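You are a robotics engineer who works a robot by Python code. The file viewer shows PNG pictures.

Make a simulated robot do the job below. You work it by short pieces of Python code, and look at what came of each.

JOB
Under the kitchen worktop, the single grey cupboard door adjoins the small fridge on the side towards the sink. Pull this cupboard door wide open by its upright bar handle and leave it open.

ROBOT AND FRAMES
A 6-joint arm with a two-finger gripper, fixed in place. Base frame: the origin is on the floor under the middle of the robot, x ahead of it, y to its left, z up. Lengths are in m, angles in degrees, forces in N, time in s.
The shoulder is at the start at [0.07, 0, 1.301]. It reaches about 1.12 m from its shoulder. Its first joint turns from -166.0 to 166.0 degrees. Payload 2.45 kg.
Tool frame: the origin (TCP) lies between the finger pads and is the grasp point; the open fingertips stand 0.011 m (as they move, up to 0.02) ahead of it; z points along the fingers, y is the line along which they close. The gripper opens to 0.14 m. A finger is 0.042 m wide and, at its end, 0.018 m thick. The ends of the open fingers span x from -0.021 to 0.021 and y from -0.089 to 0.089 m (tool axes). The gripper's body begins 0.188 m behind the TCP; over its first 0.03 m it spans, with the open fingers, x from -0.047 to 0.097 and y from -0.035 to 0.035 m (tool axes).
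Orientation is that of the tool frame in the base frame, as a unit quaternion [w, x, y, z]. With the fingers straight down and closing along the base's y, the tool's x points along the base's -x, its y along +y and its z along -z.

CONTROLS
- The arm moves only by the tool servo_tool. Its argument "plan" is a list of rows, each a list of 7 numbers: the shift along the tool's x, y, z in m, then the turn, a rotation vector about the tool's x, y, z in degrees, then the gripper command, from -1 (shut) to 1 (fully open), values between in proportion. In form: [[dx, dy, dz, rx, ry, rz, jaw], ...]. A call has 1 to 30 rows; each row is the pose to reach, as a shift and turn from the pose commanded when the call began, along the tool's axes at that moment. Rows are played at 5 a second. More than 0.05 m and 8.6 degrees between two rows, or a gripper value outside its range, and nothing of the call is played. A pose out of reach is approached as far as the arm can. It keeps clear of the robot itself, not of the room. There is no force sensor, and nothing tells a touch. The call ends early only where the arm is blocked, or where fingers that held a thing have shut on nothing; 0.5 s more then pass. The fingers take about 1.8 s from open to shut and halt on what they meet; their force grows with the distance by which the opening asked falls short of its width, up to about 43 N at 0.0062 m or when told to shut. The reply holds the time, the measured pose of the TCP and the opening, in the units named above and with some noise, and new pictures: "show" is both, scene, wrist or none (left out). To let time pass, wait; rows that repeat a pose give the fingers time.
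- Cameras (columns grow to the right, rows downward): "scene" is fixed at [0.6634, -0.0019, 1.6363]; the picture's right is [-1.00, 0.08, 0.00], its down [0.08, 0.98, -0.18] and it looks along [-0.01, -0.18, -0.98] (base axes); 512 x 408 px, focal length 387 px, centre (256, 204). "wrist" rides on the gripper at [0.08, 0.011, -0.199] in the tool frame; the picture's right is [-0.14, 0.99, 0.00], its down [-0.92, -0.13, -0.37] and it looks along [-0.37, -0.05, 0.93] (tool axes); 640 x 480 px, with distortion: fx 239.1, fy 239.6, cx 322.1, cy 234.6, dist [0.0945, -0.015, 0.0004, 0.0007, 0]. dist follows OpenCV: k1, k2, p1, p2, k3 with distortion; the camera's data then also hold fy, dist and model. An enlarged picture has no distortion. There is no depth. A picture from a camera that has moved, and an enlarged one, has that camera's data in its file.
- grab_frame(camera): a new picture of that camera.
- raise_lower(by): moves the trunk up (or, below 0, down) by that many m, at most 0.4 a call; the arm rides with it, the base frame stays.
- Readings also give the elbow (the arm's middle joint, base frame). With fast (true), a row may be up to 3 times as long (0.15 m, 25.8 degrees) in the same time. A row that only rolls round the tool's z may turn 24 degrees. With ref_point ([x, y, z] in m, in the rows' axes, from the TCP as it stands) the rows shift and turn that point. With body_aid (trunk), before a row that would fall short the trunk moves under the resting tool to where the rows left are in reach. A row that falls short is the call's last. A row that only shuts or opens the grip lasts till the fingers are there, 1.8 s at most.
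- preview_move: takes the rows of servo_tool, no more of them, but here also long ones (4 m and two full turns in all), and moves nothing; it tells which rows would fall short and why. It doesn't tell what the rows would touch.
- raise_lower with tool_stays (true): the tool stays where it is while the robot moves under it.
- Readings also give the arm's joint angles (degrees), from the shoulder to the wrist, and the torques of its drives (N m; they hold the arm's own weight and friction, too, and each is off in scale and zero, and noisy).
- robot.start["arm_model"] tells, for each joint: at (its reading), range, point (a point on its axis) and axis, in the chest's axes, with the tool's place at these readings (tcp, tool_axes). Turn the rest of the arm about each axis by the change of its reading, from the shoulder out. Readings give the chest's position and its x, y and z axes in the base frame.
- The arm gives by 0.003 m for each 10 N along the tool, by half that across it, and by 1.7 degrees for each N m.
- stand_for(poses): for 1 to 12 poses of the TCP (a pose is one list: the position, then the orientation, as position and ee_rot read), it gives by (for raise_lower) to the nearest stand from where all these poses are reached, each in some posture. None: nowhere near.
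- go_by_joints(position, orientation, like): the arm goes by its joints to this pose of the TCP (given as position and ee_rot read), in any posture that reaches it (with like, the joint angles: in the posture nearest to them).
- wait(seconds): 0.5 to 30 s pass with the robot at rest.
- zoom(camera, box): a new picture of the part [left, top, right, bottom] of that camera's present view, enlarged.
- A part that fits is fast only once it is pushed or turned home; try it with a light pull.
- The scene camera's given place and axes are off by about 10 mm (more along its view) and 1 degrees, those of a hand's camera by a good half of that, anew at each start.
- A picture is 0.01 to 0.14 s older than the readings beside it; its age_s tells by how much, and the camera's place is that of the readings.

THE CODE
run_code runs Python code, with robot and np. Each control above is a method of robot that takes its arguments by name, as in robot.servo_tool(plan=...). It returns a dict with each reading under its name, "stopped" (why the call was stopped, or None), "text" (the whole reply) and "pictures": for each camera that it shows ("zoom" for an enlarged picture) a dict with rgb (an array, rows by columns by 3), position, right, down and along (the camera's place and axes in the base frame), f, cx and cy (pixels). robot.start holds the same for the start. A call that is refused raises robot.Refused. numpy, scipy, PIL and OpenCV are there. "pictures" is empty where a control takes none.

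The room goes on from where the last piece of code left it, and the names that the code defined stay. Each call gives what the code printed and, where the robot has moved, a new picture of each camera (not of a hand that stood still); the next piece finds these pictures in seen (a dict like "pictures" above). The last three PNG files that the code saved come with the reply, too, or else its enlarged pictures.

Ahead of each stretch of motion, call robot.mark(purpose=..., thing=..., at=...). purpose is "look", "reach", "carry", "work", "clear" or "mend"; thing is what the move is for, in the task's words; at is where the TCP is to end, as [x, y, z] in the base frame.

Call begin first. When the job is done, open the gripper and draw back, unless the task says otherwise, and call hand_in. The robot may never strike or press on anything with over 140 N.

Request:
begin()

```text
The code runs in /workdir/runs/start0.
t: 0.0
position: [0.3849, -0.3076, 0.9336]
ee_rot: [0.0, 0.0, 1.0, 0.001]
opening: 0.1399
joint angles: [44.2, 37.4, 0.0, 124.8, 0.0, 17.7, -44.2]
joint torques: [0.5, -14.86, 1.8, -3.34, 0.08, 0.24, 0.01]
elbow: [0.2743, -0.1989, 1.6077]
trunk travel left (down, up): [-0.111, 0.119]
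chest position: [0.0401, 0.0006, 1.3017]
chest axes: [[1.0, 0.0004, 0.0], [-0.0004, 1.0, 0.0], [0.0, 0.0, 1.0]]
at 0 s; pictures: scene, wrist
```

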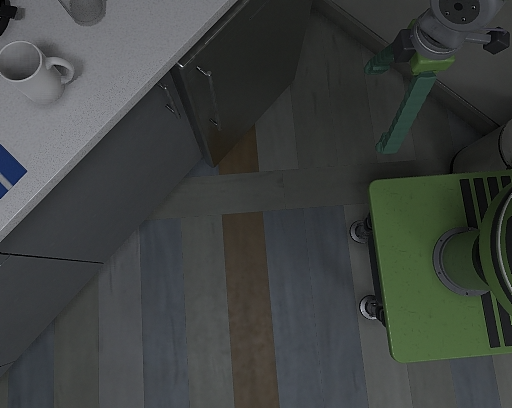

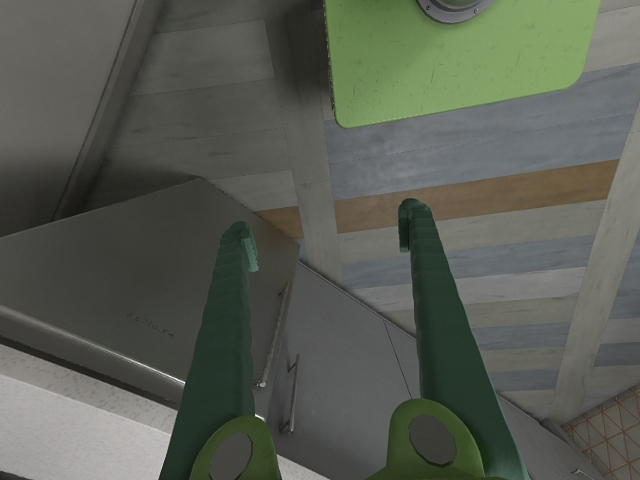

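```python
from PIL import Image
import json
s=robot.start
for k,v in s.items():
    if k!='pictures': print(k, v)
for c,p in s['pictures'].items():
    print(c,{k:v for k,v in p.items() if k!='rgb'})
def save(p,name,gain=1.0,scale=1):
    a=np.clip((p['rgb']/255.)**(1/gain)*255,0,255).astype(np.uint8)
    im=Image.fromarray(a)
    if scale!=1: im=im.resize((int(im.width*scale),int(im.height*scale)),Image.BICUBIC)
    im.save(name)
save(s['pictures']['scene'],'a.png',1.6,2)
z1=robot.zoom(camera='scene',box=[130,40,250,136])['pictures']['zoom']
z2=robot.zoom(camera='wrist',box=[200,270,400,450])['pictures']['zoom']
save(z1,'b.png',1.6,2);save(z2,'c.png',1.4,1.5)
for p in (z1,z2): print(p['rgb'].shape,{k:v for k,v in p.items() if k!='rgb'})
```

```text
stopped None
text t: 0.0
position: [0.3849, -0.3076, 0.9336]
ee_rot: [0.0, 0.0, 1.0, 0.001]
opening: 0.1399
joint angles: [44.2, 37.4, 0.0, 124.8, 0.0, 17.7, -44.2]
joint torques: [0.5, -14.86, 1.8, -3.34, 0.08, 0.24, 0.01]
elbow: [0.2743, -0.1989, 1.6077]
trunk travel left (down, up): [-0.111, 0.119]
chest position: [0.0401, 0.0006, 1.3017]
chest axes: [[1.0, 0.0004, 0.0], [-0.0004, 1.0, 0.0], [0.0, 0.0, 1.0]]
t 0.0
position [0.3849, -0.3076, 0.9336]
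ee_rot [0.0, 0.0, 1.0, 0.001]
opening 0.1399
joint angles [44.2, 37.4, 0.0, 124.8, 0.0, 17.7, -44.2]
joint torques [0.5, -14.86, 1.8, -3.34, 0.08, 0.24, 0.01]
elbow [0.2743, -0.1989, 1.6077]
trunk travel left (down, up) [-0.111, 0.119]
chest position [0.0401, 0.0006, 1.3017]
chest axes [[1.0, 0.0004, 0.0], [-0.0004, 1.0, 0.0], [0.0, 0.0, 1.0]]
arm_model {'at': [44.18, 37.42, 0.0, 124.83, 0.0, 17.75, -44.21], 'range': [[-164.0, 164.0], [-84.0, 118.0], [0.0, 0.0], [2.0, 147.0], [-164.0, 164.0], [-115.0, 115.0], [-172.0, 172.0]], 'point': [[0.03, 0.0, -0.175], [0.03, 0.0, 0.0], [0.0844, -0.0528, 0.0991], [0.2341, -0.1983, 0.3061], [0.2883, -0.251, 0.2013], [0.3454, -0.3065, -0.0474], [0.3454, -0.3065, -0.1174]], 'axis': [[0.0, 0.0, -1.0], [0.6969, 0.7171, 0.0], [0.0, 0.0, 0.0], [0.6969, 0.7171, 0.0], [0.2186, -0.2125, -0.9524], [0.6969, 0.7171, 0.0], [0.0, 0.0, -1.0]], 'slides': [False, False, False, False, False, False, False], 'tcp': [0.3454, -0.3065, -0.3674], 'tool_axes': [[-1.0, -0.0005, 0.0], [-0.0005, 1.0, 0.0], [0.0, 0.0, -1.0]]}
scene {'position': array([ 0.6634, -0.0019,  1.6363]), 'right': array([-0.9971,  0.0763,  0.    ]), 'down': array([ 0.0751,  0.9815, -0.1761]), 'along': array([-0.0134, -0.1756, -0.9844]), 'f': 387.4, 'cx': 256.0, 'cy': 204.0, 'age_s': 0.124}
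wrist {'position': array([ 0.305 , -0.2975,  1.1328]), 'right': array([ 0.137 ,  0.9905, -0.    ]), 'down': array([ 0.9203, -0.1273,  0.3699]), 'along': array([ 0.3664, -0.0508, -0.9291]), 'f': 239.1, 'cx': 322.1, 'cy': 234.6, 'fy': 239.6, 'dist': array([ 0.0945, -0.015 ,  0.0004,  0.0007,  0.    ]), 'model': 'radial', 'age_s': 0.105}
(408, 512, 3) {'position': array([ 0.6634, -0.0019,  1.6363]), 'right': array([-0.9971,  0.0763,  0.    ]), 'down': array([ 0.0751,  0.9815, -0.1761]), 'along': array([-0.0134, -0.1756, -0.9844]), 'f': 1646.6, 'cx': 536.5, 'cy': 697.0, 'age_s': 0.124}
(480, 640, 3) {'position': array([ 0.305 , -0.2975,  1.1328]), 'right': array([ 0.137 ,  0.9905, -0.    ]), 'down': array([ 0.9203, -0.1273,  0.3699]), 'along': array([ 0.3664, -0.0508, -0.9291]), 'f': 682.9, 'cx': 380.3, 'cy': -98.5, 'age_s': 0.105}
at 0 s; pictures: a.png, b.png, c.png
```

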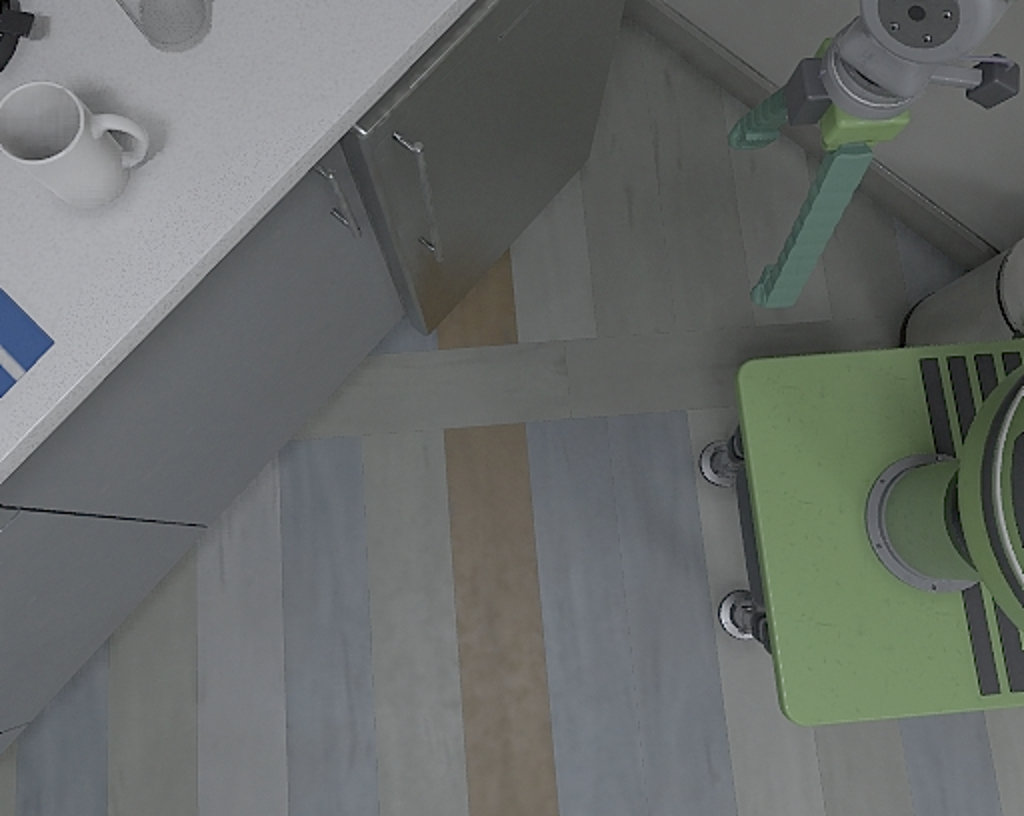

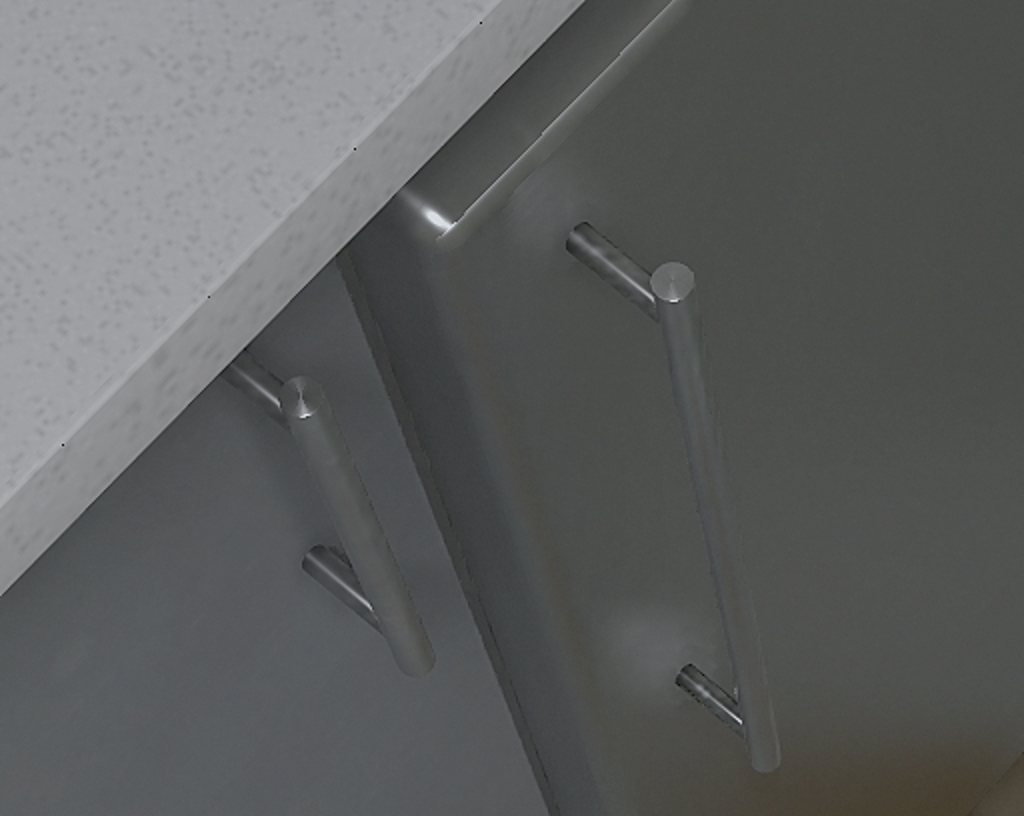

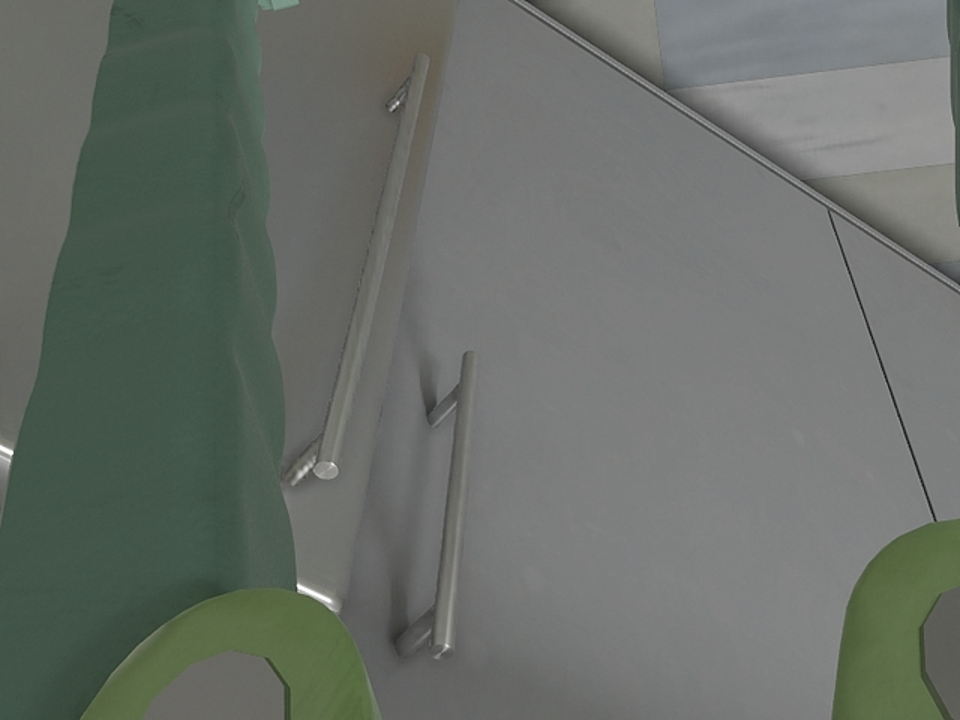

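```python
import cv2
np.set_printoptions(precision=4,suppress=True)
def ray(p,u,v):
    if 'dist' in p and p.get('dist') is not None:
        K=np.array([[p['f'],0,p['cx']],[0,p.get('fy',p['f']),p['cy']],[0,0,1.]])
        x,y=cv2.undistortPointsIter(np.array([[[u,v]]],float),K,np.array(p['dist'],float),None,None,(3,100,1e-9))[0,0]
    else: x,y=(u-p['cx'])/p['f'],(v-p['cy'])/p['f']
    d=np.array(p['along'])+x*np.array(p['right'])+y*np.array(p['down'])
    return np.array(p['position']),d/np.linalg.norm(d)
def proj(p,X):
    d=np.array(X)-p['position']; c=np.array([d@p['right'],d@p['down'],d@p['along']])
    if 'dist' in p:
        K=np.array([[p['f'],0,p['cx']],[0,p.get('fy',p['f']),p['cy']],[0,0,1.]])
        return cv2.projectPoints(c[None],np.zeros(3),np.zeros(3),K,np.array(p['dist'],float))[0][0,0]
    return np.array([p['cx']+p['f']*c[0]/c[2],p['cy']+p['f']*c[1]/c[2]])
def tri(*rs):
    A=np.zeros((3,3));b=np.zeros(3)
    for o,d in rs:
        M=np.eye(3)-np.outer(d,d);A+=M;b+=M@o
    X=np.linalg.solve(A,b)
    return X,[round(float(np.linalg.norm(np.cross(X-o,d))),4) for o,d in rs]
def onz(r,z): o,d=r; return o+d*(z-o[2])/d[2]
pts={'top':((301,397),(441,651)),'bot':((416,660),(471,356)),'lowpost':((314,559),(434,418)),
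'ftop':((672,282),(326,470)),'fbot':((765,758),(422,58)),'fpost_up':((577,236),(290,478)),'fpost_low':((685,675),(391,106)),'fcorner':((443,232),(338,606))}
P={}
for k,(a,b) in pts.items():
    P[k]=tri(ray(z1,a[0]/2,a[1]/2),ray(z2,b[0]/1.5,b[1]/1.5)); print(k,P[k])
z3=robot.zoom(camera='scene',box=[0,200,150,320])['pictures']['zoom']
z4=robot.zoom(camera='wrist',box=[280,220,640,480])['pictures']['zoom']
save(z3,'a.png',1.6,2);save(z4,'b.png',1.4,1.5);save(s['pictures']['wrist'],'c.png',1.4,1.5)
```

```text
top (array([ 0.8381, -0.4354,  0.8128]), [0.0004, 0.0004])
bot (array([ 0.8425, -0.4368,  0.634 ]), [0.0006, 0.0006])
lowpost (array([ 0.8696, -0.464 ,  0.6548]), [0.0004, 0.0004])
ftop (array([ 0.7392, -0.4754,  0.7879]), [0.0001, 0.0001])
fbot (array([ 0.7473, -0.4795,  0.4204]), [0.0013, 0.0013])
fpost_up (array([ 0.7674, -0.5042,  0.7675]), [0.0009, 0.0009])
fpost_low (array([ 0.7744, -0.5068,  0.4427]), [0.0015, 0.0015])
fcorner (array([ 0.7978, -0.4785,  0.8139]), [0.0016, 0.0016])
at 0 s; pictures: a.png, b.png, c.png
```

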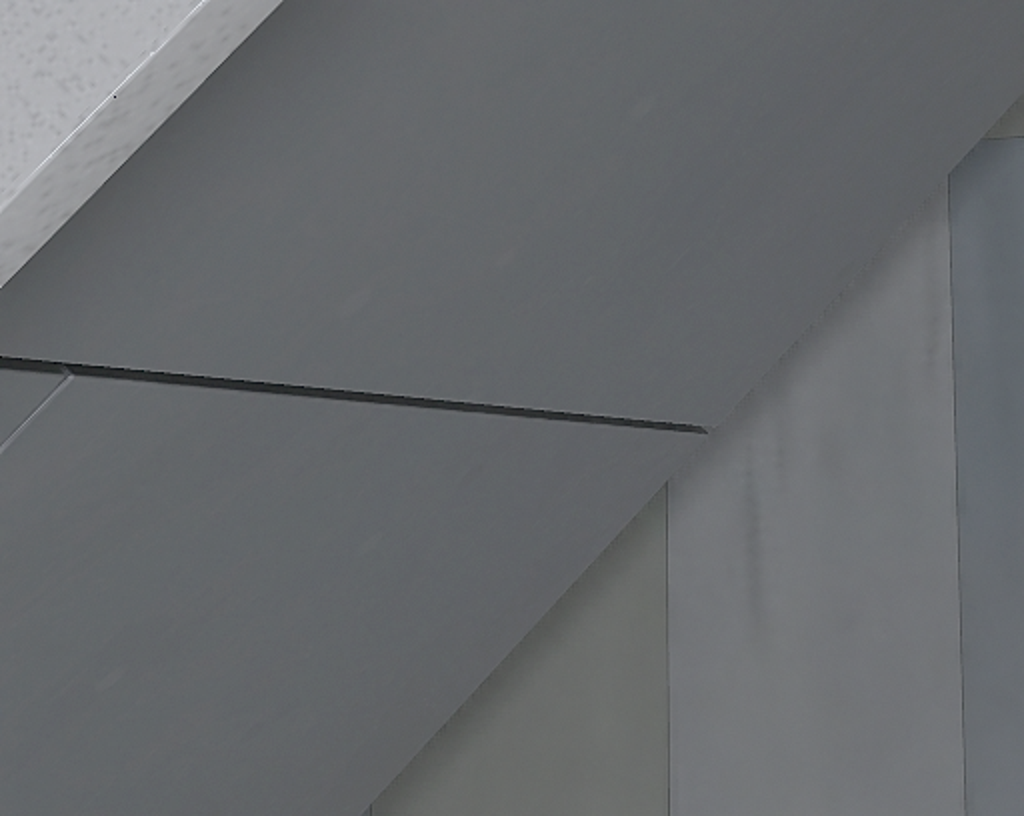

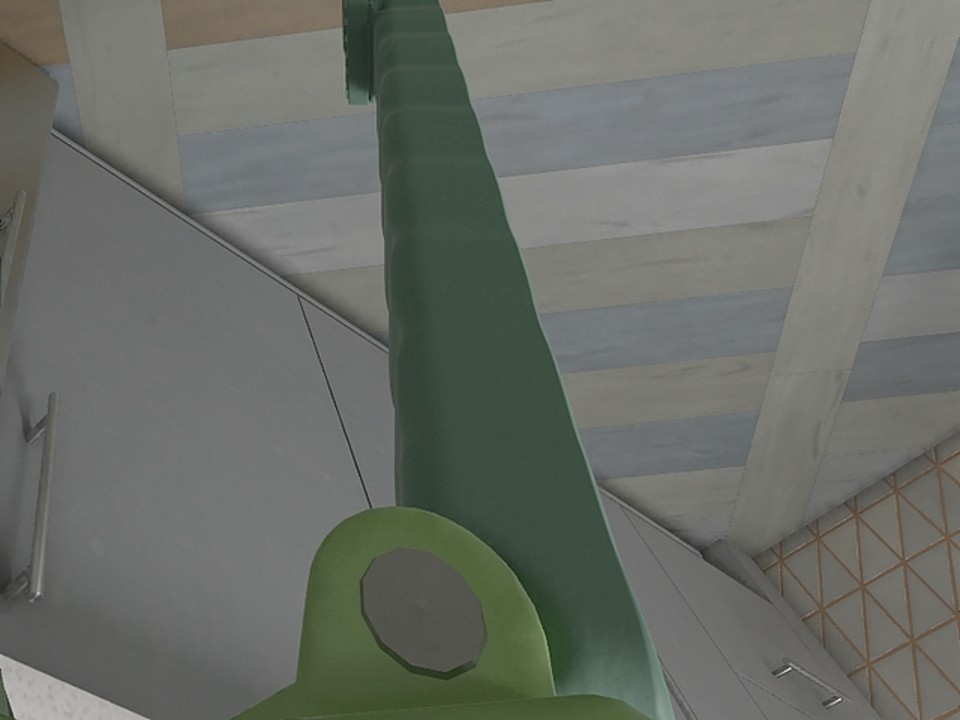

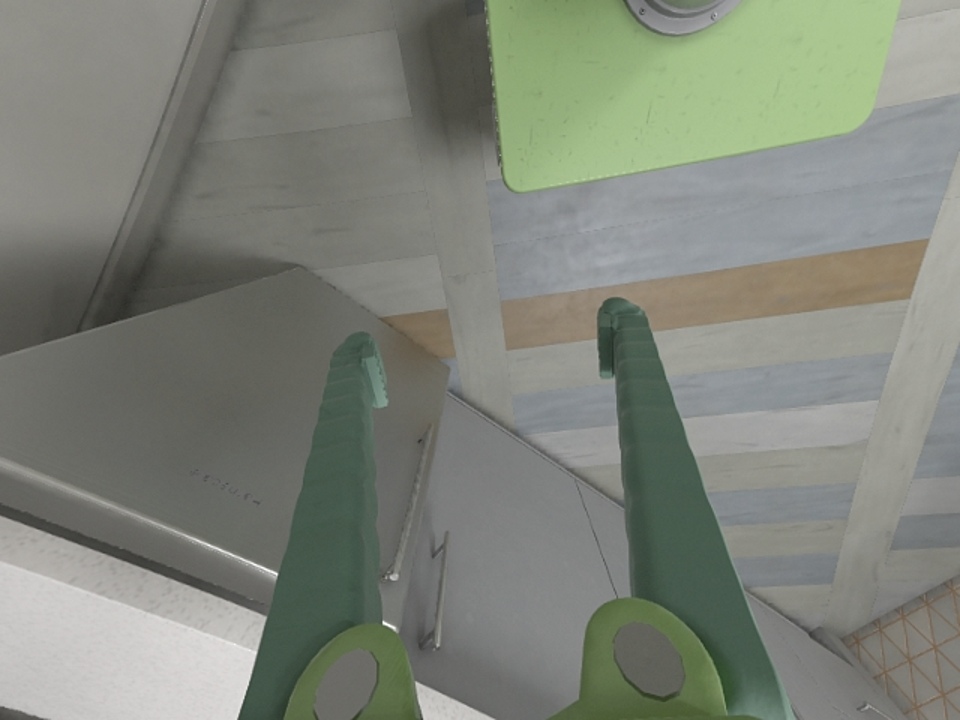

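```python
hb=tri(ray(z3,709/2,431/2),ray(z2,829/1.5,211/1.5));print('hinge bottom',hb)
print(tri(ray(z3,709/2,431/2),ray(z4,298/1.5,297/1.5)))
sc=s['pictures']['scene'];wr=s['pictures']['wrist']
zb=hb[0][2]
print('door bottom edge wrist')
E=[onz(ray(z4,u/1.5,v/1.5),zb) for u,v in[(52,133),(298,297),(388,353),(620,505),(700,556)]]
for e in E:print(e)
d=E[-1]-E[0];print(np.degrees(np.arctan2(d[1],d[0])))
print('door bottom edge scene')
E=[onz(ray(z3,u/2,v/2),zb) for u,v in[(1022,98),(948,175),(709,431),(667,481),(371,805)]]+[onz(ray(sc,404/2,317/2),zb)]
for e in E:print(e)
d=E[-2]-E[-1];print(np.degrees(np.arctan2(d[1],d[0])))
print('worktop edge')
for z in (0.88,0.9,0.92):
    E=[onz(ray(z1,481/2,22/2),z),onz(ray(z1,63/2,445/2),z),onz(ray(z3,115/2,96/2),z)]
    d=E[-1]-E[0];print(E,np.degrees(np.arctan2(d[1],d[0])))
# hinge vertical line
def vplane(p,a,b):
    o,d1=ray(p,*a);_,d2=ray(p,*b);n=np.cross(d1,d2);return o,n/np.linalg.norm(n)
o1,n1=vplane(z3,(709/2,431/2),(0,362/2));o2,n2=vplane(z2,(829/1.5,211/1.5),(936/1.5,520/1.5))
print(n1,n2)
for z in (0.1,0.4,0.7):
    print(z,np.linalg.solve([n1[:2],n2[:2]],[n1@o1-n1[2]*z,n2@o2-n2[2]*z]))
# floor points common
print('floor',tri(ray(sc,444/2,429/2),ray(wr,503/1.5,301/1.5)))
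print('floor',tri(ray(sc,526/2,423/2),ray(wr,503/1.5,301/1.5)))
print('floor',tri(ray(sc,444/2,429/2),ray(wr,507/1.5,350/1.5)))
```

```text
hinge bottom (array([ 1.2675, -0.0894,  0.0672]), [0.0024, 0.0024])
(array([ 1.2679, -0.0899,  0.0668]), [0.0029, 0.0029])
door bottom edge wrist
[ 0.8565 -0.4964  0.0672]
[ 1.2692 -0.0924  0.0672]
[1.4331 0.0783 0.0672]
[1.9455 0.5886 0.0672]
[2.146  0.7926 0.0672]
44.98719836786655
door bottom edge scene
[ 1.0769 -0.2716  0.0672]
[ 1.1224 -0.2284  0.0672]
[ 1.2663 -0.0873  0.0672]
[ 1.2911 -0.0601  0.0672]
[1.4616 0.1109 0.0672]
[ 0.8535 -0.4928  0.0672]
44.793991905100924
worktop edge
[array([ 0.7751, -0.4985,  0.88  ]), array([ 0.8827, -0.3922,  0.88  ]), array([ 1.1252, -0.1526,  0.88  ])] 44.65813566205635
[array([ 0.7721, -0.4854,  0.9   ]), array([ 0.8769, -0.3819,  0.9   ]), array([ 1.113 , -0.1486,  0.9   ])] 44.65813566205635
[array([ 0.7692, -0.4723,  0.92  ]), array([ 0.8711, -0.3716,  0.92  ]), array([ 1.1008, -0.1446,  0.92  ])] 44.65813566205636
[-0.1708 -0.9852 -0.012 ] [ 0.2154 -0.9765  0.006 ]
0.1 [ 1.2767 -0.0895]
0.4 [ 1.2628 -0.0908]
0.7 [ 1.2488 -0.092 ]
floor (array([ 0.7858, -0.3051, -0.5954]), [0.068, 0.068])
floor (array([ 0.6101, -0.2717, -0.0906]), [0.0018, 0.0018])
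floor (array([ 0.7976, -0.2763, -0.1052]), [0.0004, 0.0004])
at 0 s; pictures: none, as the robot has not moved
```

```python
z5=robot.zoom(camera='scene',box=[330,0,512,165])['pictures']['zoom']
z6=robot.zoom(camera='wrist',box=[190,150,470,330])['pictures']['zoom']
z7=robot.zoom(camera='scene',box=[120,100,380,300])['pictures']['zoom']
save(z5,'a.png',1.6,2);save(z6,'b.png',1.4,1.5);save(z7,'c.png',1.8,2)
```

```text
at 0 s; pictures: a.png, b.png, c.png
```

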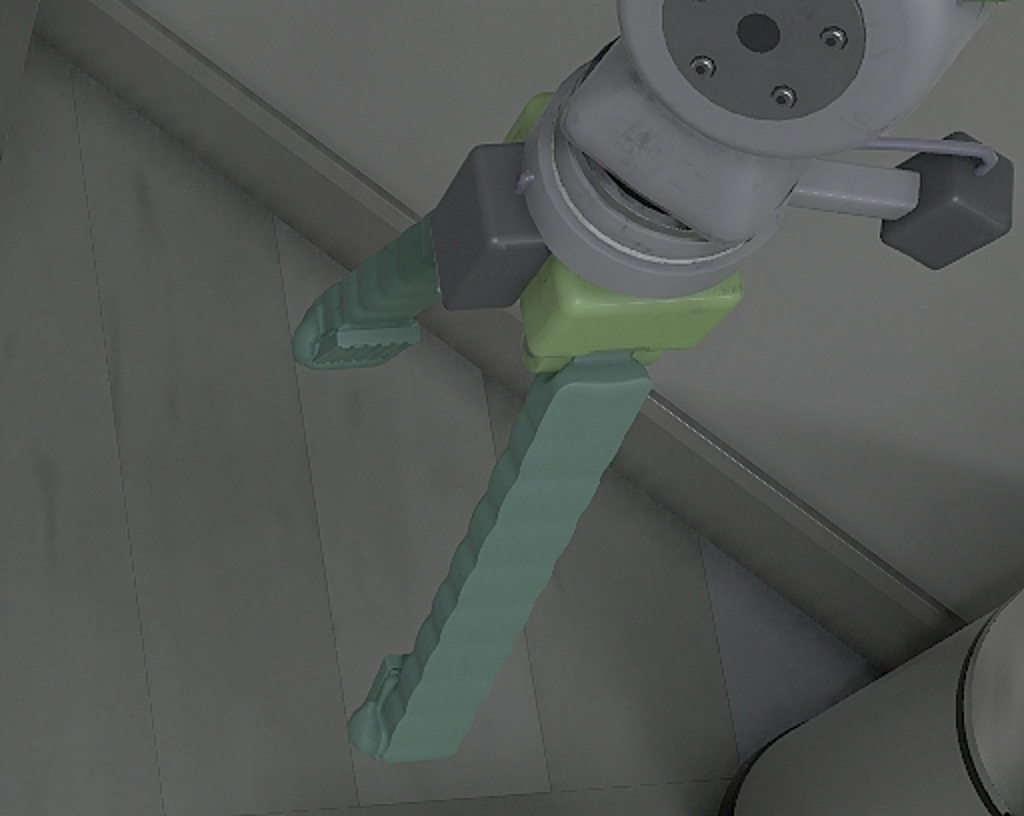

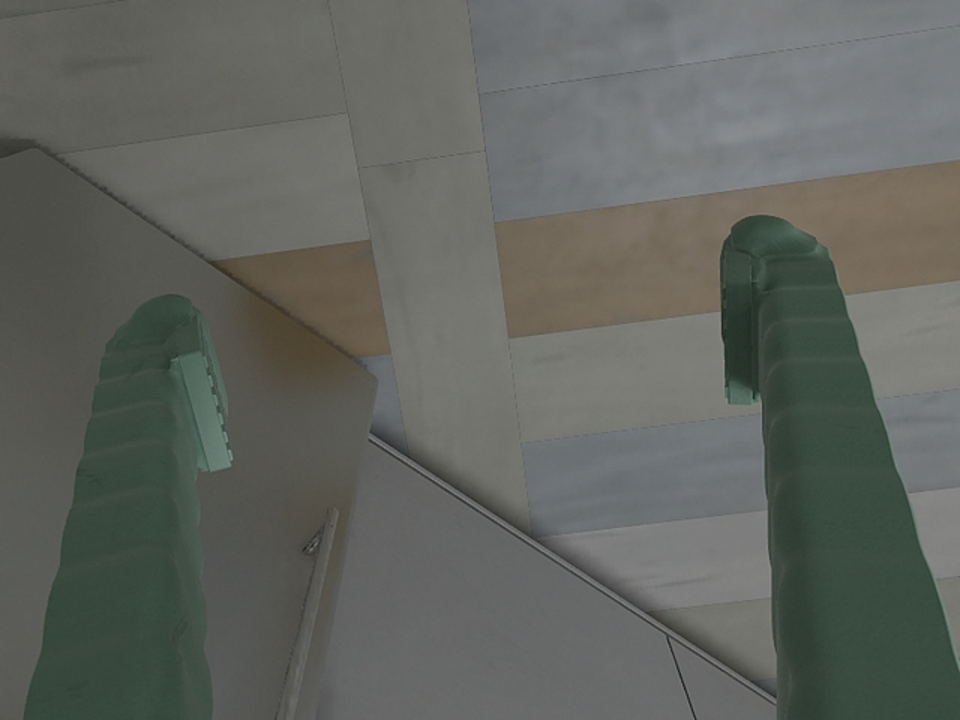

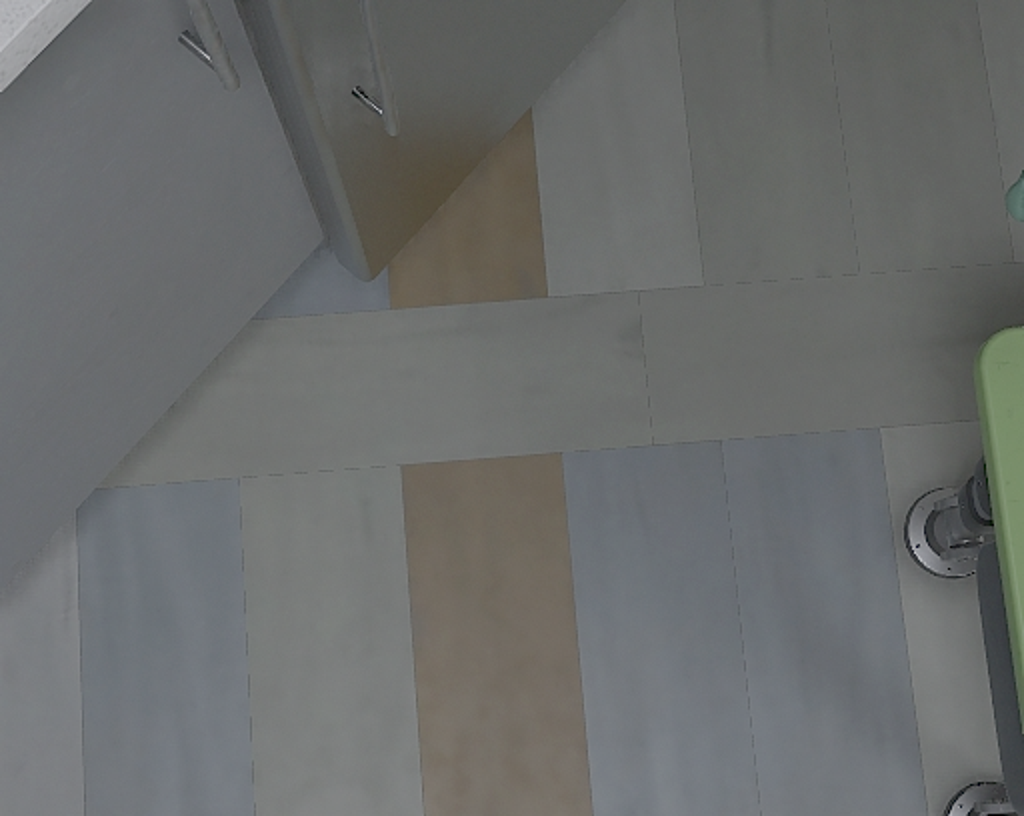

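```python
from scipy.optimize import least_squares
from scipy.spatial.transform import Rotation as Ro
def cam(p,e):
    q=dict(p);B=np.array([p['right'],p['down'],p['along']]).T
    B2=B@Ro.from_rotvec(e[3:6]).as_matrix()
    q['position']=np.array(p['position'])+B@e[:3];q['right'],q['down'],q['along']=B2.T
    return q
obs=[] # name, camtype, pic, u, v, sigma_px
for k,(a,b) in pts.items():
    sg=3 if k in('fcorner','fpost_up','fpost_low','fbot','bot','lowpost') else 1
    obs+= [(k,'s',z1,a[0]/2,a[1]/2,sg*1.),(k,'w',z2,b[0]/1.5,b[1]/1.5,sg*.7)]
fl={'f1':((562,452),(495,222)),'f2':((401,465),(509,338)),'f3':((547,297),(371,240)),'f4':((390,309),(389,354)),'f5':((652,445),(486,151)),'f6':((638,291),(359,168)),'f7':((703,285),(347,112)),'f8':((720,440),(480,94)),'f9':((239,478),(522,442))}
for k,(a,b) in fl.items(): obs+=[(k,'s',z7,a[0]/2,a[1]/2,.7),(k,'w',z6,b[0]/1.5,b[1]/1.5,.8)]
obs+=[('hb','s',z3,709/2,431/2,1.5),('hb','w',z2,829/1.5,211/1.5,1.)]
obs+=[('h2','s',z3,0,362/2,1.5),('h3','w',z2,936/1.5,520/1.5,1.)]
obs+=[('e1','w',z4,52/1.5,133/1.5,1.),('e2','w',z4,700/1.5,556/1.5,1.),('e3','s',z3,371/2,805/2,1.5),('e4','s',z7,325/2,243/2,1.)]
init={k:v[0] for k,v in P.items()}
for k,(a,b) in fl.items(): init[k]=onz(ray(z7,a[0]/2,a[1]/2),0)
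init.update(hb=hb[0],h2=np.array([1.25,-.09,.75]),h3=np.array([1.25,-.09,.5]),e1=np.array([.85,-.49,.07]),e2=np.array([2.1,.8,.07]),e3=np.array([1.46,.11,.07]),e4=np.array([.85,-.49,.07]))
vert=[('top','bot'),('ftop','fbot'),('hb','h2'),('hb','h3')]
def solve():
    names=list(init)
    def res(x):
        X=dict(zip(names,x[13:].reshape(-1,3)));r=[]
        for k,c,p,u,v,sg in obs:
            r+=list((proj(cam(p,x[:6] if c=='s' else x[6:12]),X[k])-[u,v])/sg)
        r+=list(x[:3]/[.007,.007,.012])+list(x[3:6]/np.radians(.7))+list(x[6:9]/[.004,.004,.007])+list(x[9:12]/np.radians(.45))
        r+=[X[k][2]/.001 for k in fl]
        for a,b in vert: r+=list((X[a]-X[b])[:2]/.0007)
        nn=np.array([-np.sin(x[12]),np.cos(x[12]),0])
        for k in('e1','e2','e3','e4'): r+=[(X[k][2]-X['hb'][2])/.001,(X[k]-X['hb'])@nn/.001]
        r+=[(X['lowpost']-X['hb'])@nn/.002]
        return np.array(r)
    x0=np.concatenate([np.zeros(12),[np.pi/4]]+[init[k] for k in names])
    o=least_squares(res,x0,x_scale=0.01)
    sd=np.sqrt(np.diag(np.linalg.pinv(o.jac.T@o.jac)))
    print('cost',o.cost,'scene',o.x[:3],np.degrees(o.x[3:6]),'wrist',o.x[6:9],np.degrees(o.x[9:12]),'dir',np.degrees(o.x[12]))
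    X=dict(zip(names,o.x[13:].reshape(-1,3)))
    for k,sdd in zip(names,sd[13:].reshape(-1,3)):
        if k not in fl: print(k,X[k],sdd)
    return o.x[:6],o.x[6:12],o.x[12],X
es,ew,ang,X=solve()
```

```text
cost 7.946910262465959 scene [-0.001   0.0035  0.0135] [0.7017 0.8152 0.1938] wrist [-0.0009  0.0005 -0.0061] [-0.3065  0.3162  0.021 ] dir 44.82679110723482
top [ 0.8188 -0.4283  0.8327] [0.0059 0.0047 0.0046]
bot [ 0.8189 -0.4283  0.6659] [0.006  0.0048 0.005 ]
lowpost [ 0.8458 -0.4547  0.6846] [0.0062 0.0052 0.0047]
ftop [ 0.7232 -0.467   0.8085] [0.0057 0.0045 0.0046]
fbot [ 0.7234 -0.467   0.4712] [0.0058 0.0046 0.0061]
fpost_up [ 0.7498 -0.4945  0.7898] [0.0061 0.005  0.0051]
fpost_low [ 0.7507 -0.4934  0.4897] [0.0067 0.0054 0.0068]
fcorner [ 0.78   -0.4701  0.8331] [0.0061 0.0049 0.0049]
hb [ 1.2036 -0.0991  0.1534] [0.0082 0.0066 0.0061]
h2 [ 1.2036 -0.0991  0.7673] [0.0082 0.0065 0.0057]
h3 [ 1.2036 -0.0992  0.5369] [0.0082 0.0066 0.0045]
e1 [ 0.8219 -0.4781  0.1533] [0.0067 0.0055 0.0061]
e2 [2.0394 0.732  0.1533] [0.0195 0.0152 0.0061]
e3 [1.386  0.0827 0.1534] [0.0093 0.0079 0.0062]
e4 [ 0.818  -0.4817  0.1533] [0.0068 0.0057 0.0062]
at 0 s; pictures: none, as the robot has not moved
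```

```python
am=s['arm_model']
def fk(q,chest):
    R=np.eye(3);t=np.zeros(3)
    for i in range(7):
        a=np.array(am['axis'][i])
        if not a.any(): continue
        Ri=Ro.from_rotvec(a/np.linalg.norm(a)*np.radians(q[i]-am['at'][i])).as_matrix();p=np.array(am['point'][i])
        t=t+R@(p-Ri@p);R=R@Ri
    return np.array(chest)+R@np.array(am['tcp'])+t,R@np.array(am['tool_axes']).T
idx=[0,1,3,4,5,6]
def ik(p,R,q0,chest):
    def f(x):
        q=np.zeros(7);q[idx]=x;pp,RR=fk(q,chest)
        return np.r_[pp-p,0.3*Ro.from_matrix(R.T@RR).as_rotvec()]
    rg=np.array(am['range'])[idx]
    o=least_squares(f,np.array(q0)[idx],bounds=(rg[:,0],rg[:,1]),xtol=1e-10,ftol=1e-12,gtol=1e-14);q=np.zeros(7);q[idx]=o.x
    return q,np.linalg.norm(o.fun)
def Rtool(az,pit):
    a,p=np.radians([az,pit]);z=np.array([np.cos(p)*np.cos(a),np.cos(p)*np.sin(a),-np.sin(p)]);y=np.array([-np.sin(a),np.cos(a),0])
    return np.array([np.cross(y,z),y,z]).T
def q2R(q): return Ro.from_quat([q[1],q[2],q[3],q[0]]).as_matrix()
def R2q(R): q=Ro.from_matrix(R).as_quat();return [q[3],q[0],q[1],q[2]]
U=np.array([np.cos(ang),np.sin(ang),0]);N=np.array([-U[1],U[0],0])
B=np.r_[X['top'][:2],0.76];H=np.r_[X['hb'][:2],0.76]
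def arc(th,B,H): return H+Ro.from_euler('z',-th,degrees=True).apply(B-H)
ch=[0.0401,0.0006,1.191]
for pit in (35,42):
    q=np.array([25,70,0,60,-100,20,90.])
    print('pitch',pit)
    for th in (0,10,20,30,45,60,70,80,84,86,88,90):
        q,e=ik(arc(th,B,H),Rtool(-45,pit),q,ch);print(th,arc(th,B,H),q.round(1),round(e,4))
for th,az in((80,-45),(85,-45),(87,-45),(88,-42),(90,-40)):
    print(th,az,robot.stand_for(poses=[list(B)+R2q(Rtool(-45,40)),list(arc(th,B,H))+R2q(Rtool(az,40))])['text'])
for z in (0.88,0.9,0.92,0.94):
    print(z,(onz(ray(cam(z1,es),63/2,445/2),z)-B)@N,(onz(ray(cam(z1,es),0,595/2),z)-B)@N,(onz(ray(cam(z4,ew),0,653/1.5),z)-B)@N)
```

```text
pitch 35
0 [ 0.8188 -0.4283  0.76  ] [  23.4   73.4    0.    80.7 -145.2   32.   162.3] 0.0
10 [ 0.7675 -0.3564  0.76  ] [  18.5   68.8    0.    96.3 -146.9   42.   170.1] 0.0
20 [ 0.7294 -0.2768  0.76  ] [  10.4   66.3    0.   105.6 -140.1   48.1  172. ] 0.0084
30 [ 0.7058 -0.1918  0.76  ] [   0.    65.2    0.   109.8 -129.3   50.7  172. ] 0.0167
45 [ 0.6988 -0.0598  0.76  ] [ -16.    65.7    0.   108.8 -113.6   52.1  172. ] 0.0099
60 [0.7261 0.0696 0.76  ] [-28.4  68.5   0.   97.2 -96.3  52.2 162.7] 0.0
70 [0.7627 0.1499 0.76  ] [-33.4  72.9   0.   82.1 -83.4  53.9 149.2] 0.0
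80 [0.8126 0.2227 0.76  ] [-36.2  81.    0.   59.9 -71.9  58.4 133. ] 0.0
84 [0.836  0.2492 0.76  ] [-36.8  86.4   0.   46.9 -67.4  61.4 124.8] 0.0
86 [0.8484 0.2618 0.76  ] [-37.   90.2   0.   38.1 -64.9  63.6 119.7] 0.0
88 [0.8612 0.274  0.76  ] [-37.1  96.5   0.   24.1 -61.7  67.2 112.3] 0.0
90 [0.8744 0.2857 0.76  ] [-37.1 102.2   0.   11.4 -59.5  69.4 105.9] 0.0083
pitch 42
0 [ 0.8188 -0.4283  0.76  ] [  24.2   71.5    0.    78.  -134.5   21.7  150.9] 0.0
10 [ 0.7675 -0.3564  0.76  ] [  19.6   66.1    0.    94.5 -142.3   31.3  164.1] 0.0
20 [ 0.7294 -0.2768  0.76  ] [  12.5   63.2    0.   105.6 -140.6   38.9  170.5] 0.0
30 [ 0.7058 -0.1918  0.76  ] [   2.7   61.8    0.   111.1 -131.9   42.8  172. ] 0.0042
45 [ 0.6988 -0.0598  0.76  ] [ -13.2   62.1    0.   110.9 -116.    44.6  171.5] 0.0
60 [0.7261 0.0696 0.76  ] [-25.9  65.    0.   98.3 -93.3  44.7 157.3] 0.0
70 [0.7627 0.1499 0.76  ] [-31.2  69.6   0.   83.6 -78.7  47.4 143.4] 0.0
80 [0.8126 0.2227 0.76  ] [-34.2  77.7   0.   61.9 -65.8  53.1 127.3] 0.0
84 [0.836  0.2492 0.76  ] [-34.9  82.9   0.   49.5 -60.9  56.8 119.6] 0.0
86 [0.8484 0.2618 0.76  ] [-35.1  86.4   0.   41.3 -58.3  59.3 115. ] 0.0
88 [0.8612 0.274  0.76  ] [-35.3  91.6   0.   29.8 -55.3  62.9 109. ] 0.0
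90 [0.8744 0.2857 0.76  ] [-35.4 100.1   0.   11.4 -51.8  68.2 100.5] 0.0047
80 -45 by: -0.1
85 -45 by: None
87 -45 by: None
88 -42 by: None
90 -40 by: None
0.88 -0.010067950054729305 0.00538150755188213 0.012989153462895803
0.9 0.0012994324736894092 0.016332696761719983 0.04723229034241402
0.92 0.012666815002108124 0.027283885971557755 0.08147542722193227
0.94 0.024034197530526838 0.03823507518139545 0.11571856410145029
at 0 s; pictures: scene, wrist
```

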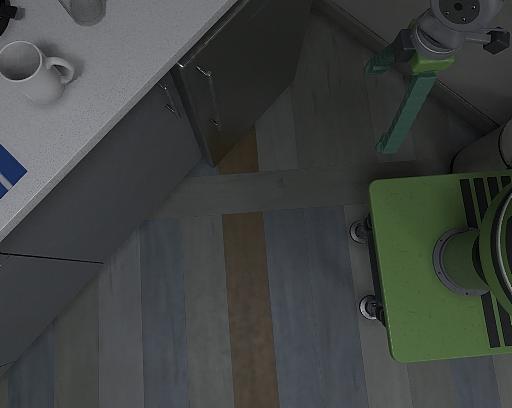

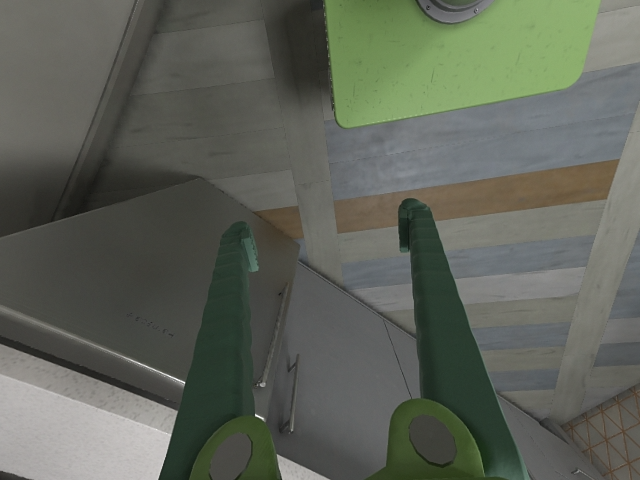

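```python
from scipy.interpolate import PchipInterpolator as PI
from scipy.spatial.transform import Slerp
PIT=40
azf=PI([0,10,20,30,45,60,70,80,86,90],[-45,-54,-61,-65,-65,-61,-56,-50,-45.5,-42])
q=np.array([25,70,0,60,-100,20,90.])
for th in (0,10,20,30,40,50,60,70,80,84,86,88,90):
    q,e=ik(arc(th,B,H),Rtool(azf(th),PIT),q,ch);print(th,q.round(1),round(e,4))
Rg=Rtool(-45,PIT);pre=B-0.09*Rg[:,2]
p0=np.array([0.3849,-0.3076,0.9336-0.111]);R0=q2R(s['ee_rot'])
print(pre)
for mode in (0,1,2):
    q=np.array(s['joint angles']);print('mode',mode)
    for t in np.linspace(0,1,11):
        p=p0+(pre-p0)*t
        if mode==0: R=Slerp([0,1],Ro.from_matrix([R0,Rg]))(t).as_matrix()
        else:
            R=Ro.from_rotvec(-Rg[:,1]*np.radians(90-PIT)*t).as_matrix()@Rtool(-45*t,90)
            if mode==2: p=p+np.array([0,0.05,0])*np.sin(np.pi*t)
        q,e=ik(p,R,q,ch);print(round(t,1),q.round(1),round(e,4))
```

```text
0 [  23.9   72.     0.    79.  -138.6   24.6  155.2] 0.0
10 [  16.    68.     0.    91.  -125.3   35.3  157.6] 0.0
20 [   6.6   66.2    0.    97.3 -111.5   42.   159.8] 0.0
30 [ -3.2  65.6   0.   99.5 -98.7  46.  160.6] 0.0
40 [-12.7  65.8   0.   98.8 -89.   48.5 159.7] 0.0
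50 [-21.2  67.4   0.   93.  -78.2  51.3 154.6] 0.0
60 [-27.8  70.2   0.   84.2 -71.   54.1 147.7] 0.0
70 [-32.4  74.6   0.   71.7 -66.1  56.8 138.6] 0.0
80 [-35.   81.6   0.   54.1 -62.3  59.6 126.2] 0.0
84 [-35.6  85.5   0.   44.9 -60.7  60.6 119.9] 0.0
86 [-35.7  87.9   0.   39.4 -59.8  61.1 116.2] 0.0
88 [-35.8  90.8   0.   32.8 -58.7  61.9 111.8] 0.0
90 [-35.8  95.2   0.   23.3 -56.9  63.3 106. ] 0.0
[ 0.7701 -0.3795  0.8179]
mode 0
0.0 [ 44.5  37.6   0.  124.6   0.3  17.8 -44.7] 0.0
0.1 [ 42.9  38.2   0.  123.6   7.2  13.5 -45.6] 0.0
0.2 [ 41.1  39.1   0.  122.5  17.2   8.9 -49.4] 0.0
0.3 [ 39.1  40.4   0.  121.3  40.5   4.3 -66.4] 0.0
0.4 [  36.9   42.1    0.   119.7  134.9    3.  -154.4] 0.0
0.5 [  35.4   44.1    0.   117.   158.2    6.1 -172. ] 0.008
0.6 [  34.4   46.4    0.   113.8  163.6    9.6 -172. ] 0.0191
0.7 [  33.8   49.     0.   110.2  164.    12.8 -168.5] 0.0334
0.8 [  33.1   51.8    0.   105.7  164.    15.1 -164.2] 0.0496
0.9 [  32.5   54.8    0.   100.7  164.    16.7 -160. ] 0.0671
1.0 [  31.9   58.1    0.    94.9  164.    17.7 -156. ] 0.0855
mode 1
0.0 [ 44.4  37.6   0.  124.7   0.   17.7 -44.4] 0.0
0.1 [ 41.6  38.1   0.  123.8  -1.3  13.1 -35.8] 0.0
0.2 [ 38.8  39.1   0.  122.6  -7.3   8.5 -22.6] 0.0
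0.3 [ 36.1  40.4   0.  121.1 -31.9   4.3   9. ] 0.0
0.4 [  33.5   42.2    0.   119.2 -104.2    4.    88. ] 0.0
0.5 [  31.1   44.3    0.   116.9 -133.5    8.   123.9] 0.0
0.6 [  28.8   46.8    0.   114.1 -140.8   12.7  137.6] 0.0
0.7 [  26.7   49.6    0.   110.8 -143.1   17.4  146. ] 0.0
0.8 [  24.8   52.8    0.   107.  -143.6   22.   152.4] 0.0
0.9 [  23.    56.4    0.   102.4 -143.3   26.3  157.7] 0.0
1.0 [  21.4   60.3    0.    97.1 -142.6   30.3  162.3] 0.0
mode 2
0.0 [ 44.4  37.6   0.  124.7   0.   17.7 -44.4] 0.0
0.1 [ 40.   37.5   0.  125.5  -2.1  12.  -33.5] 0.0
0.2 [ 35.8  38.    0.  125.6 -13.9   6.7 -13.1] 0.0
0.3 [ 31.8  39.1   0.  124.9 -68.7   3.6  49.8] 0.0
0.4 [  28.4   40.8    0.   123.4 -121.3    6.5  110.1] 0.0
0.5 [  25.7   42.9    0.   121.  -133.8   11.1  129.4] 0.0
0.6 [  23.8   45.6    0.   117.9 -137.9   15.7  139.6] 0.0
0.7 [  22.5   48.7    0.   113.9 -139.8   19.9  146.8] 0.0
0.8 [  21.8   52.1    0.   109.1 -141.1   23.8  152.7] 0.0
0.9 [  21.5   56.     0.   103.5 -142.    27.2  157.8] 0.0
1.0 [  21.4   60.3    0.    97.1 -142.6   30.3  162.3] 0.0
at 0 s; pictures: none, as the robot has not moved
```

```python
robot.mark(purpose='reach',thing='bar handle of the grey cupboard door',at=[float(v) for v in B])
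r=robot.raise_lower(by=-0.11);print(r['text'])
def rows(poses,jaws,pc,Rc):
    return [[*map(float,Rc.T@(p-pc)),*map(float,Ro.from_matrix(Rc.T@R).as_rotvec(degrees=True)),float(j)] for (p,R),j in zip(poses,jaws)]
def jaw(w): return w/0.07-1
pc=np.array(r['position']);Rc=q2R(r['ee_rot']);ch=r['chest position']
qa=np.array(r['joint angles']);qb,e=ik(pre,Rg,[21,60,0,97,37,-30,-18],ch);print(qb,e)
n=18;ts=np.arange(1,n+1)/n;ss=ts*ts*(3-2*ts)
poses=[]
for t in ss:
    p,R=fk(qa+(qb-qa)*t,ch);poses.append((p,R))
plan=rows(poses,[jaw(0.14+(0.04-0.14)*min(1,t/0.7)) for t in ts],pc,Rc)
pp,RR=pc,Rc
for p,R in poses:
    print(p,round(np.linalg.norm(p-pp),3),round(np.degrees(Ro.from_matrix(RR.T@R).magnitude()),1),round((p-B)@U,3),round((p-B)@N,3));pp,RR=p,R
print(robot.preview_move(plan=plan)['text'])
```

```text
t: 1.9
position: [0.3855, -0.3061, 0.8239]
ee_rot: [0.0, 0.0, 1.0, 0.001]
opening: 0.1399
joint angles: [44.2, 37.4, 0.0, 124.8, 0.0, 17.8, -44.3]
joint torques: [1.23, -14.55, 0.75, -4.04, 0.14, -0.03, 0.03]
elbow: [0.2748, -0.1997, 1.499]
trunk travel left (down, up): [-0.001, 0.229]
chest position: [0.0405, 0.0004, 1.191]
chest axes: [[1.0, 0.0, -0.0001], [0.0, 1.0, 0.0001], [0.0001, -0.0001, 1.0]]
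[ 21.4315  60.2385   0.      97.2022  37.3162 -30.3461 -17.6741] 1.095975974964213e-15
[ 0.3903 -0.3076  0.8229] 0.005 0.6 -0.219 0.388
[ 0.4026 -0.3111  0.8205] 0.013 1.7 -0.213 0.377
[ 0.4218 -0.3165  0.817 ] 0.02 2.7 -0.203 0.359
[ 0.4466 -0.3232  0.813 ] 0.026 3.5 -0.19 0.337
[ 0.4759 -0.3309  0.809 ] 0.031 4.2 -0.175 0.311
[ 0.5083 -0.339   0.8056] 0.034 4.7 -0.157 0.282
[ 0.5425 -0.347   0.8029] 0.035 5.1 -0.139 0.252
[ 0.5771 -0.3546  0.8014] 0.036 5.4 -0.12 0.223
[ 0.611  -0.3615  0.8011] 0.035 5.5 -0.1 0.194
[ 0.643  -0.3673  0.8019] 0.033 5.5 -0.082 0.167
[ 0.6722 -0.3719  0.8036] 0.03 5.4 -0.064 0.143
[ 0.6981 -0.3753  0.8059] 0.026 5.1 -0.048 0.123
[ 0.7201 -0.3776  0.8087] 0.022 4.7 -0.034 0.106
[ 0.738  -0.3789  0.8115] 0.018 4.1 -0.022 0.092
[ 0.752  -0.3795  0.814 ] 0.014 3.4 -0.013 0.082
[ 0.762  -0.3796  0.816 ] 0.01 2.6 -0.006 0.075
[ 0.768  -0.3796  0.8174] 0.006 1.7 -0.002 0.07
[ 0.7701 -0.3795  0.8179] 0.002 0.6 -0.0 0.069
every row is in reach
at 2 s; pictures: scene, wrist
```

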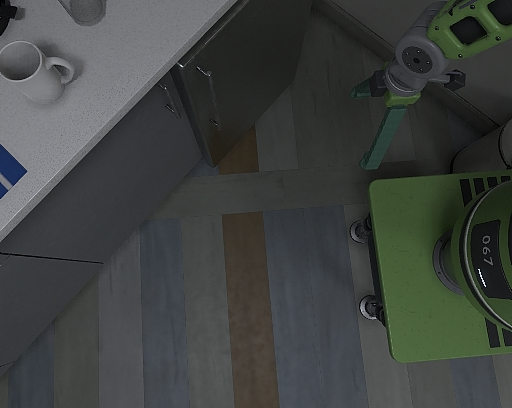

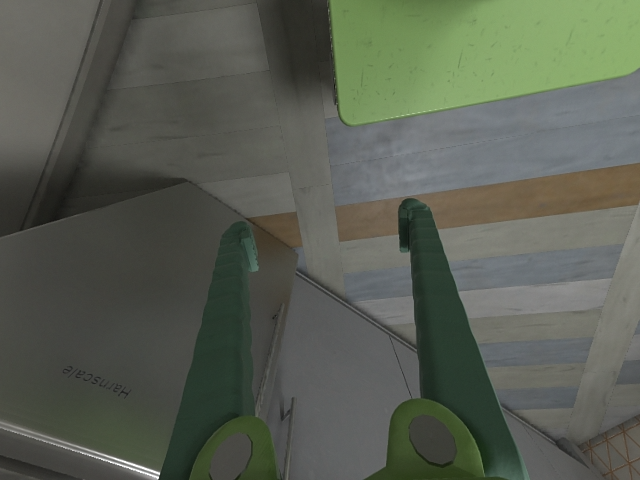

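```python
w1=seen['wrist']
r=robot.servo_tool(plan=plan);print(r['text'])
pc,Rc=poses[-1]
y1=robot.zoom(camera='wrist',box=[200,150,460,400])['pictures']['zoom']
y2=robot.zoom(camera='scene',box=[130,40,280,160])['pictures']['zoom']
save(y1,'a.png',1.3,1.5);save(y2,'b.png',1.6,2)
for k in('top','bot','lowpost','ftop','fbot'):print(k,1.5*proj(cam(y1,ew),X[k]))
```

```text
t: 5.9
position: [0.77, -0.3807, 0.8174]
ee_rot: [0.388, 0.347, 0.839, -0.161]
opening: 0.0395
joint angles: [21.5, 60.2, 0.0, 97.0, 37.6, -29.9, -18.1]
joint torques: [0.17, -22.51, 1.48, -4.54, -0.2, -1.35, -0.02]
elbow: [0.4249, -0.1418, 1.3633]
joints allow a turn about the tool's z of: [190.0, -150.0]
trunk travel left (down, up): [-0.001, 0.229]
chest position: [0.0405, 0.0004, 1.1909]
chest axes: [[1.0, 0.0, -0.0001], [0.0, 1.0, 0.0001], [0.0001, -0.0001, 1.0]]
top [482.3883 340.0473]
bot [440.9851  -8.1104]
lowpost [453.163   69.7642]
ftop [207.0303 285.4314]
fbot [ 210.9207 -348.3071]
at 6 s; pictures: scene, wrist, a.png, b.png
```

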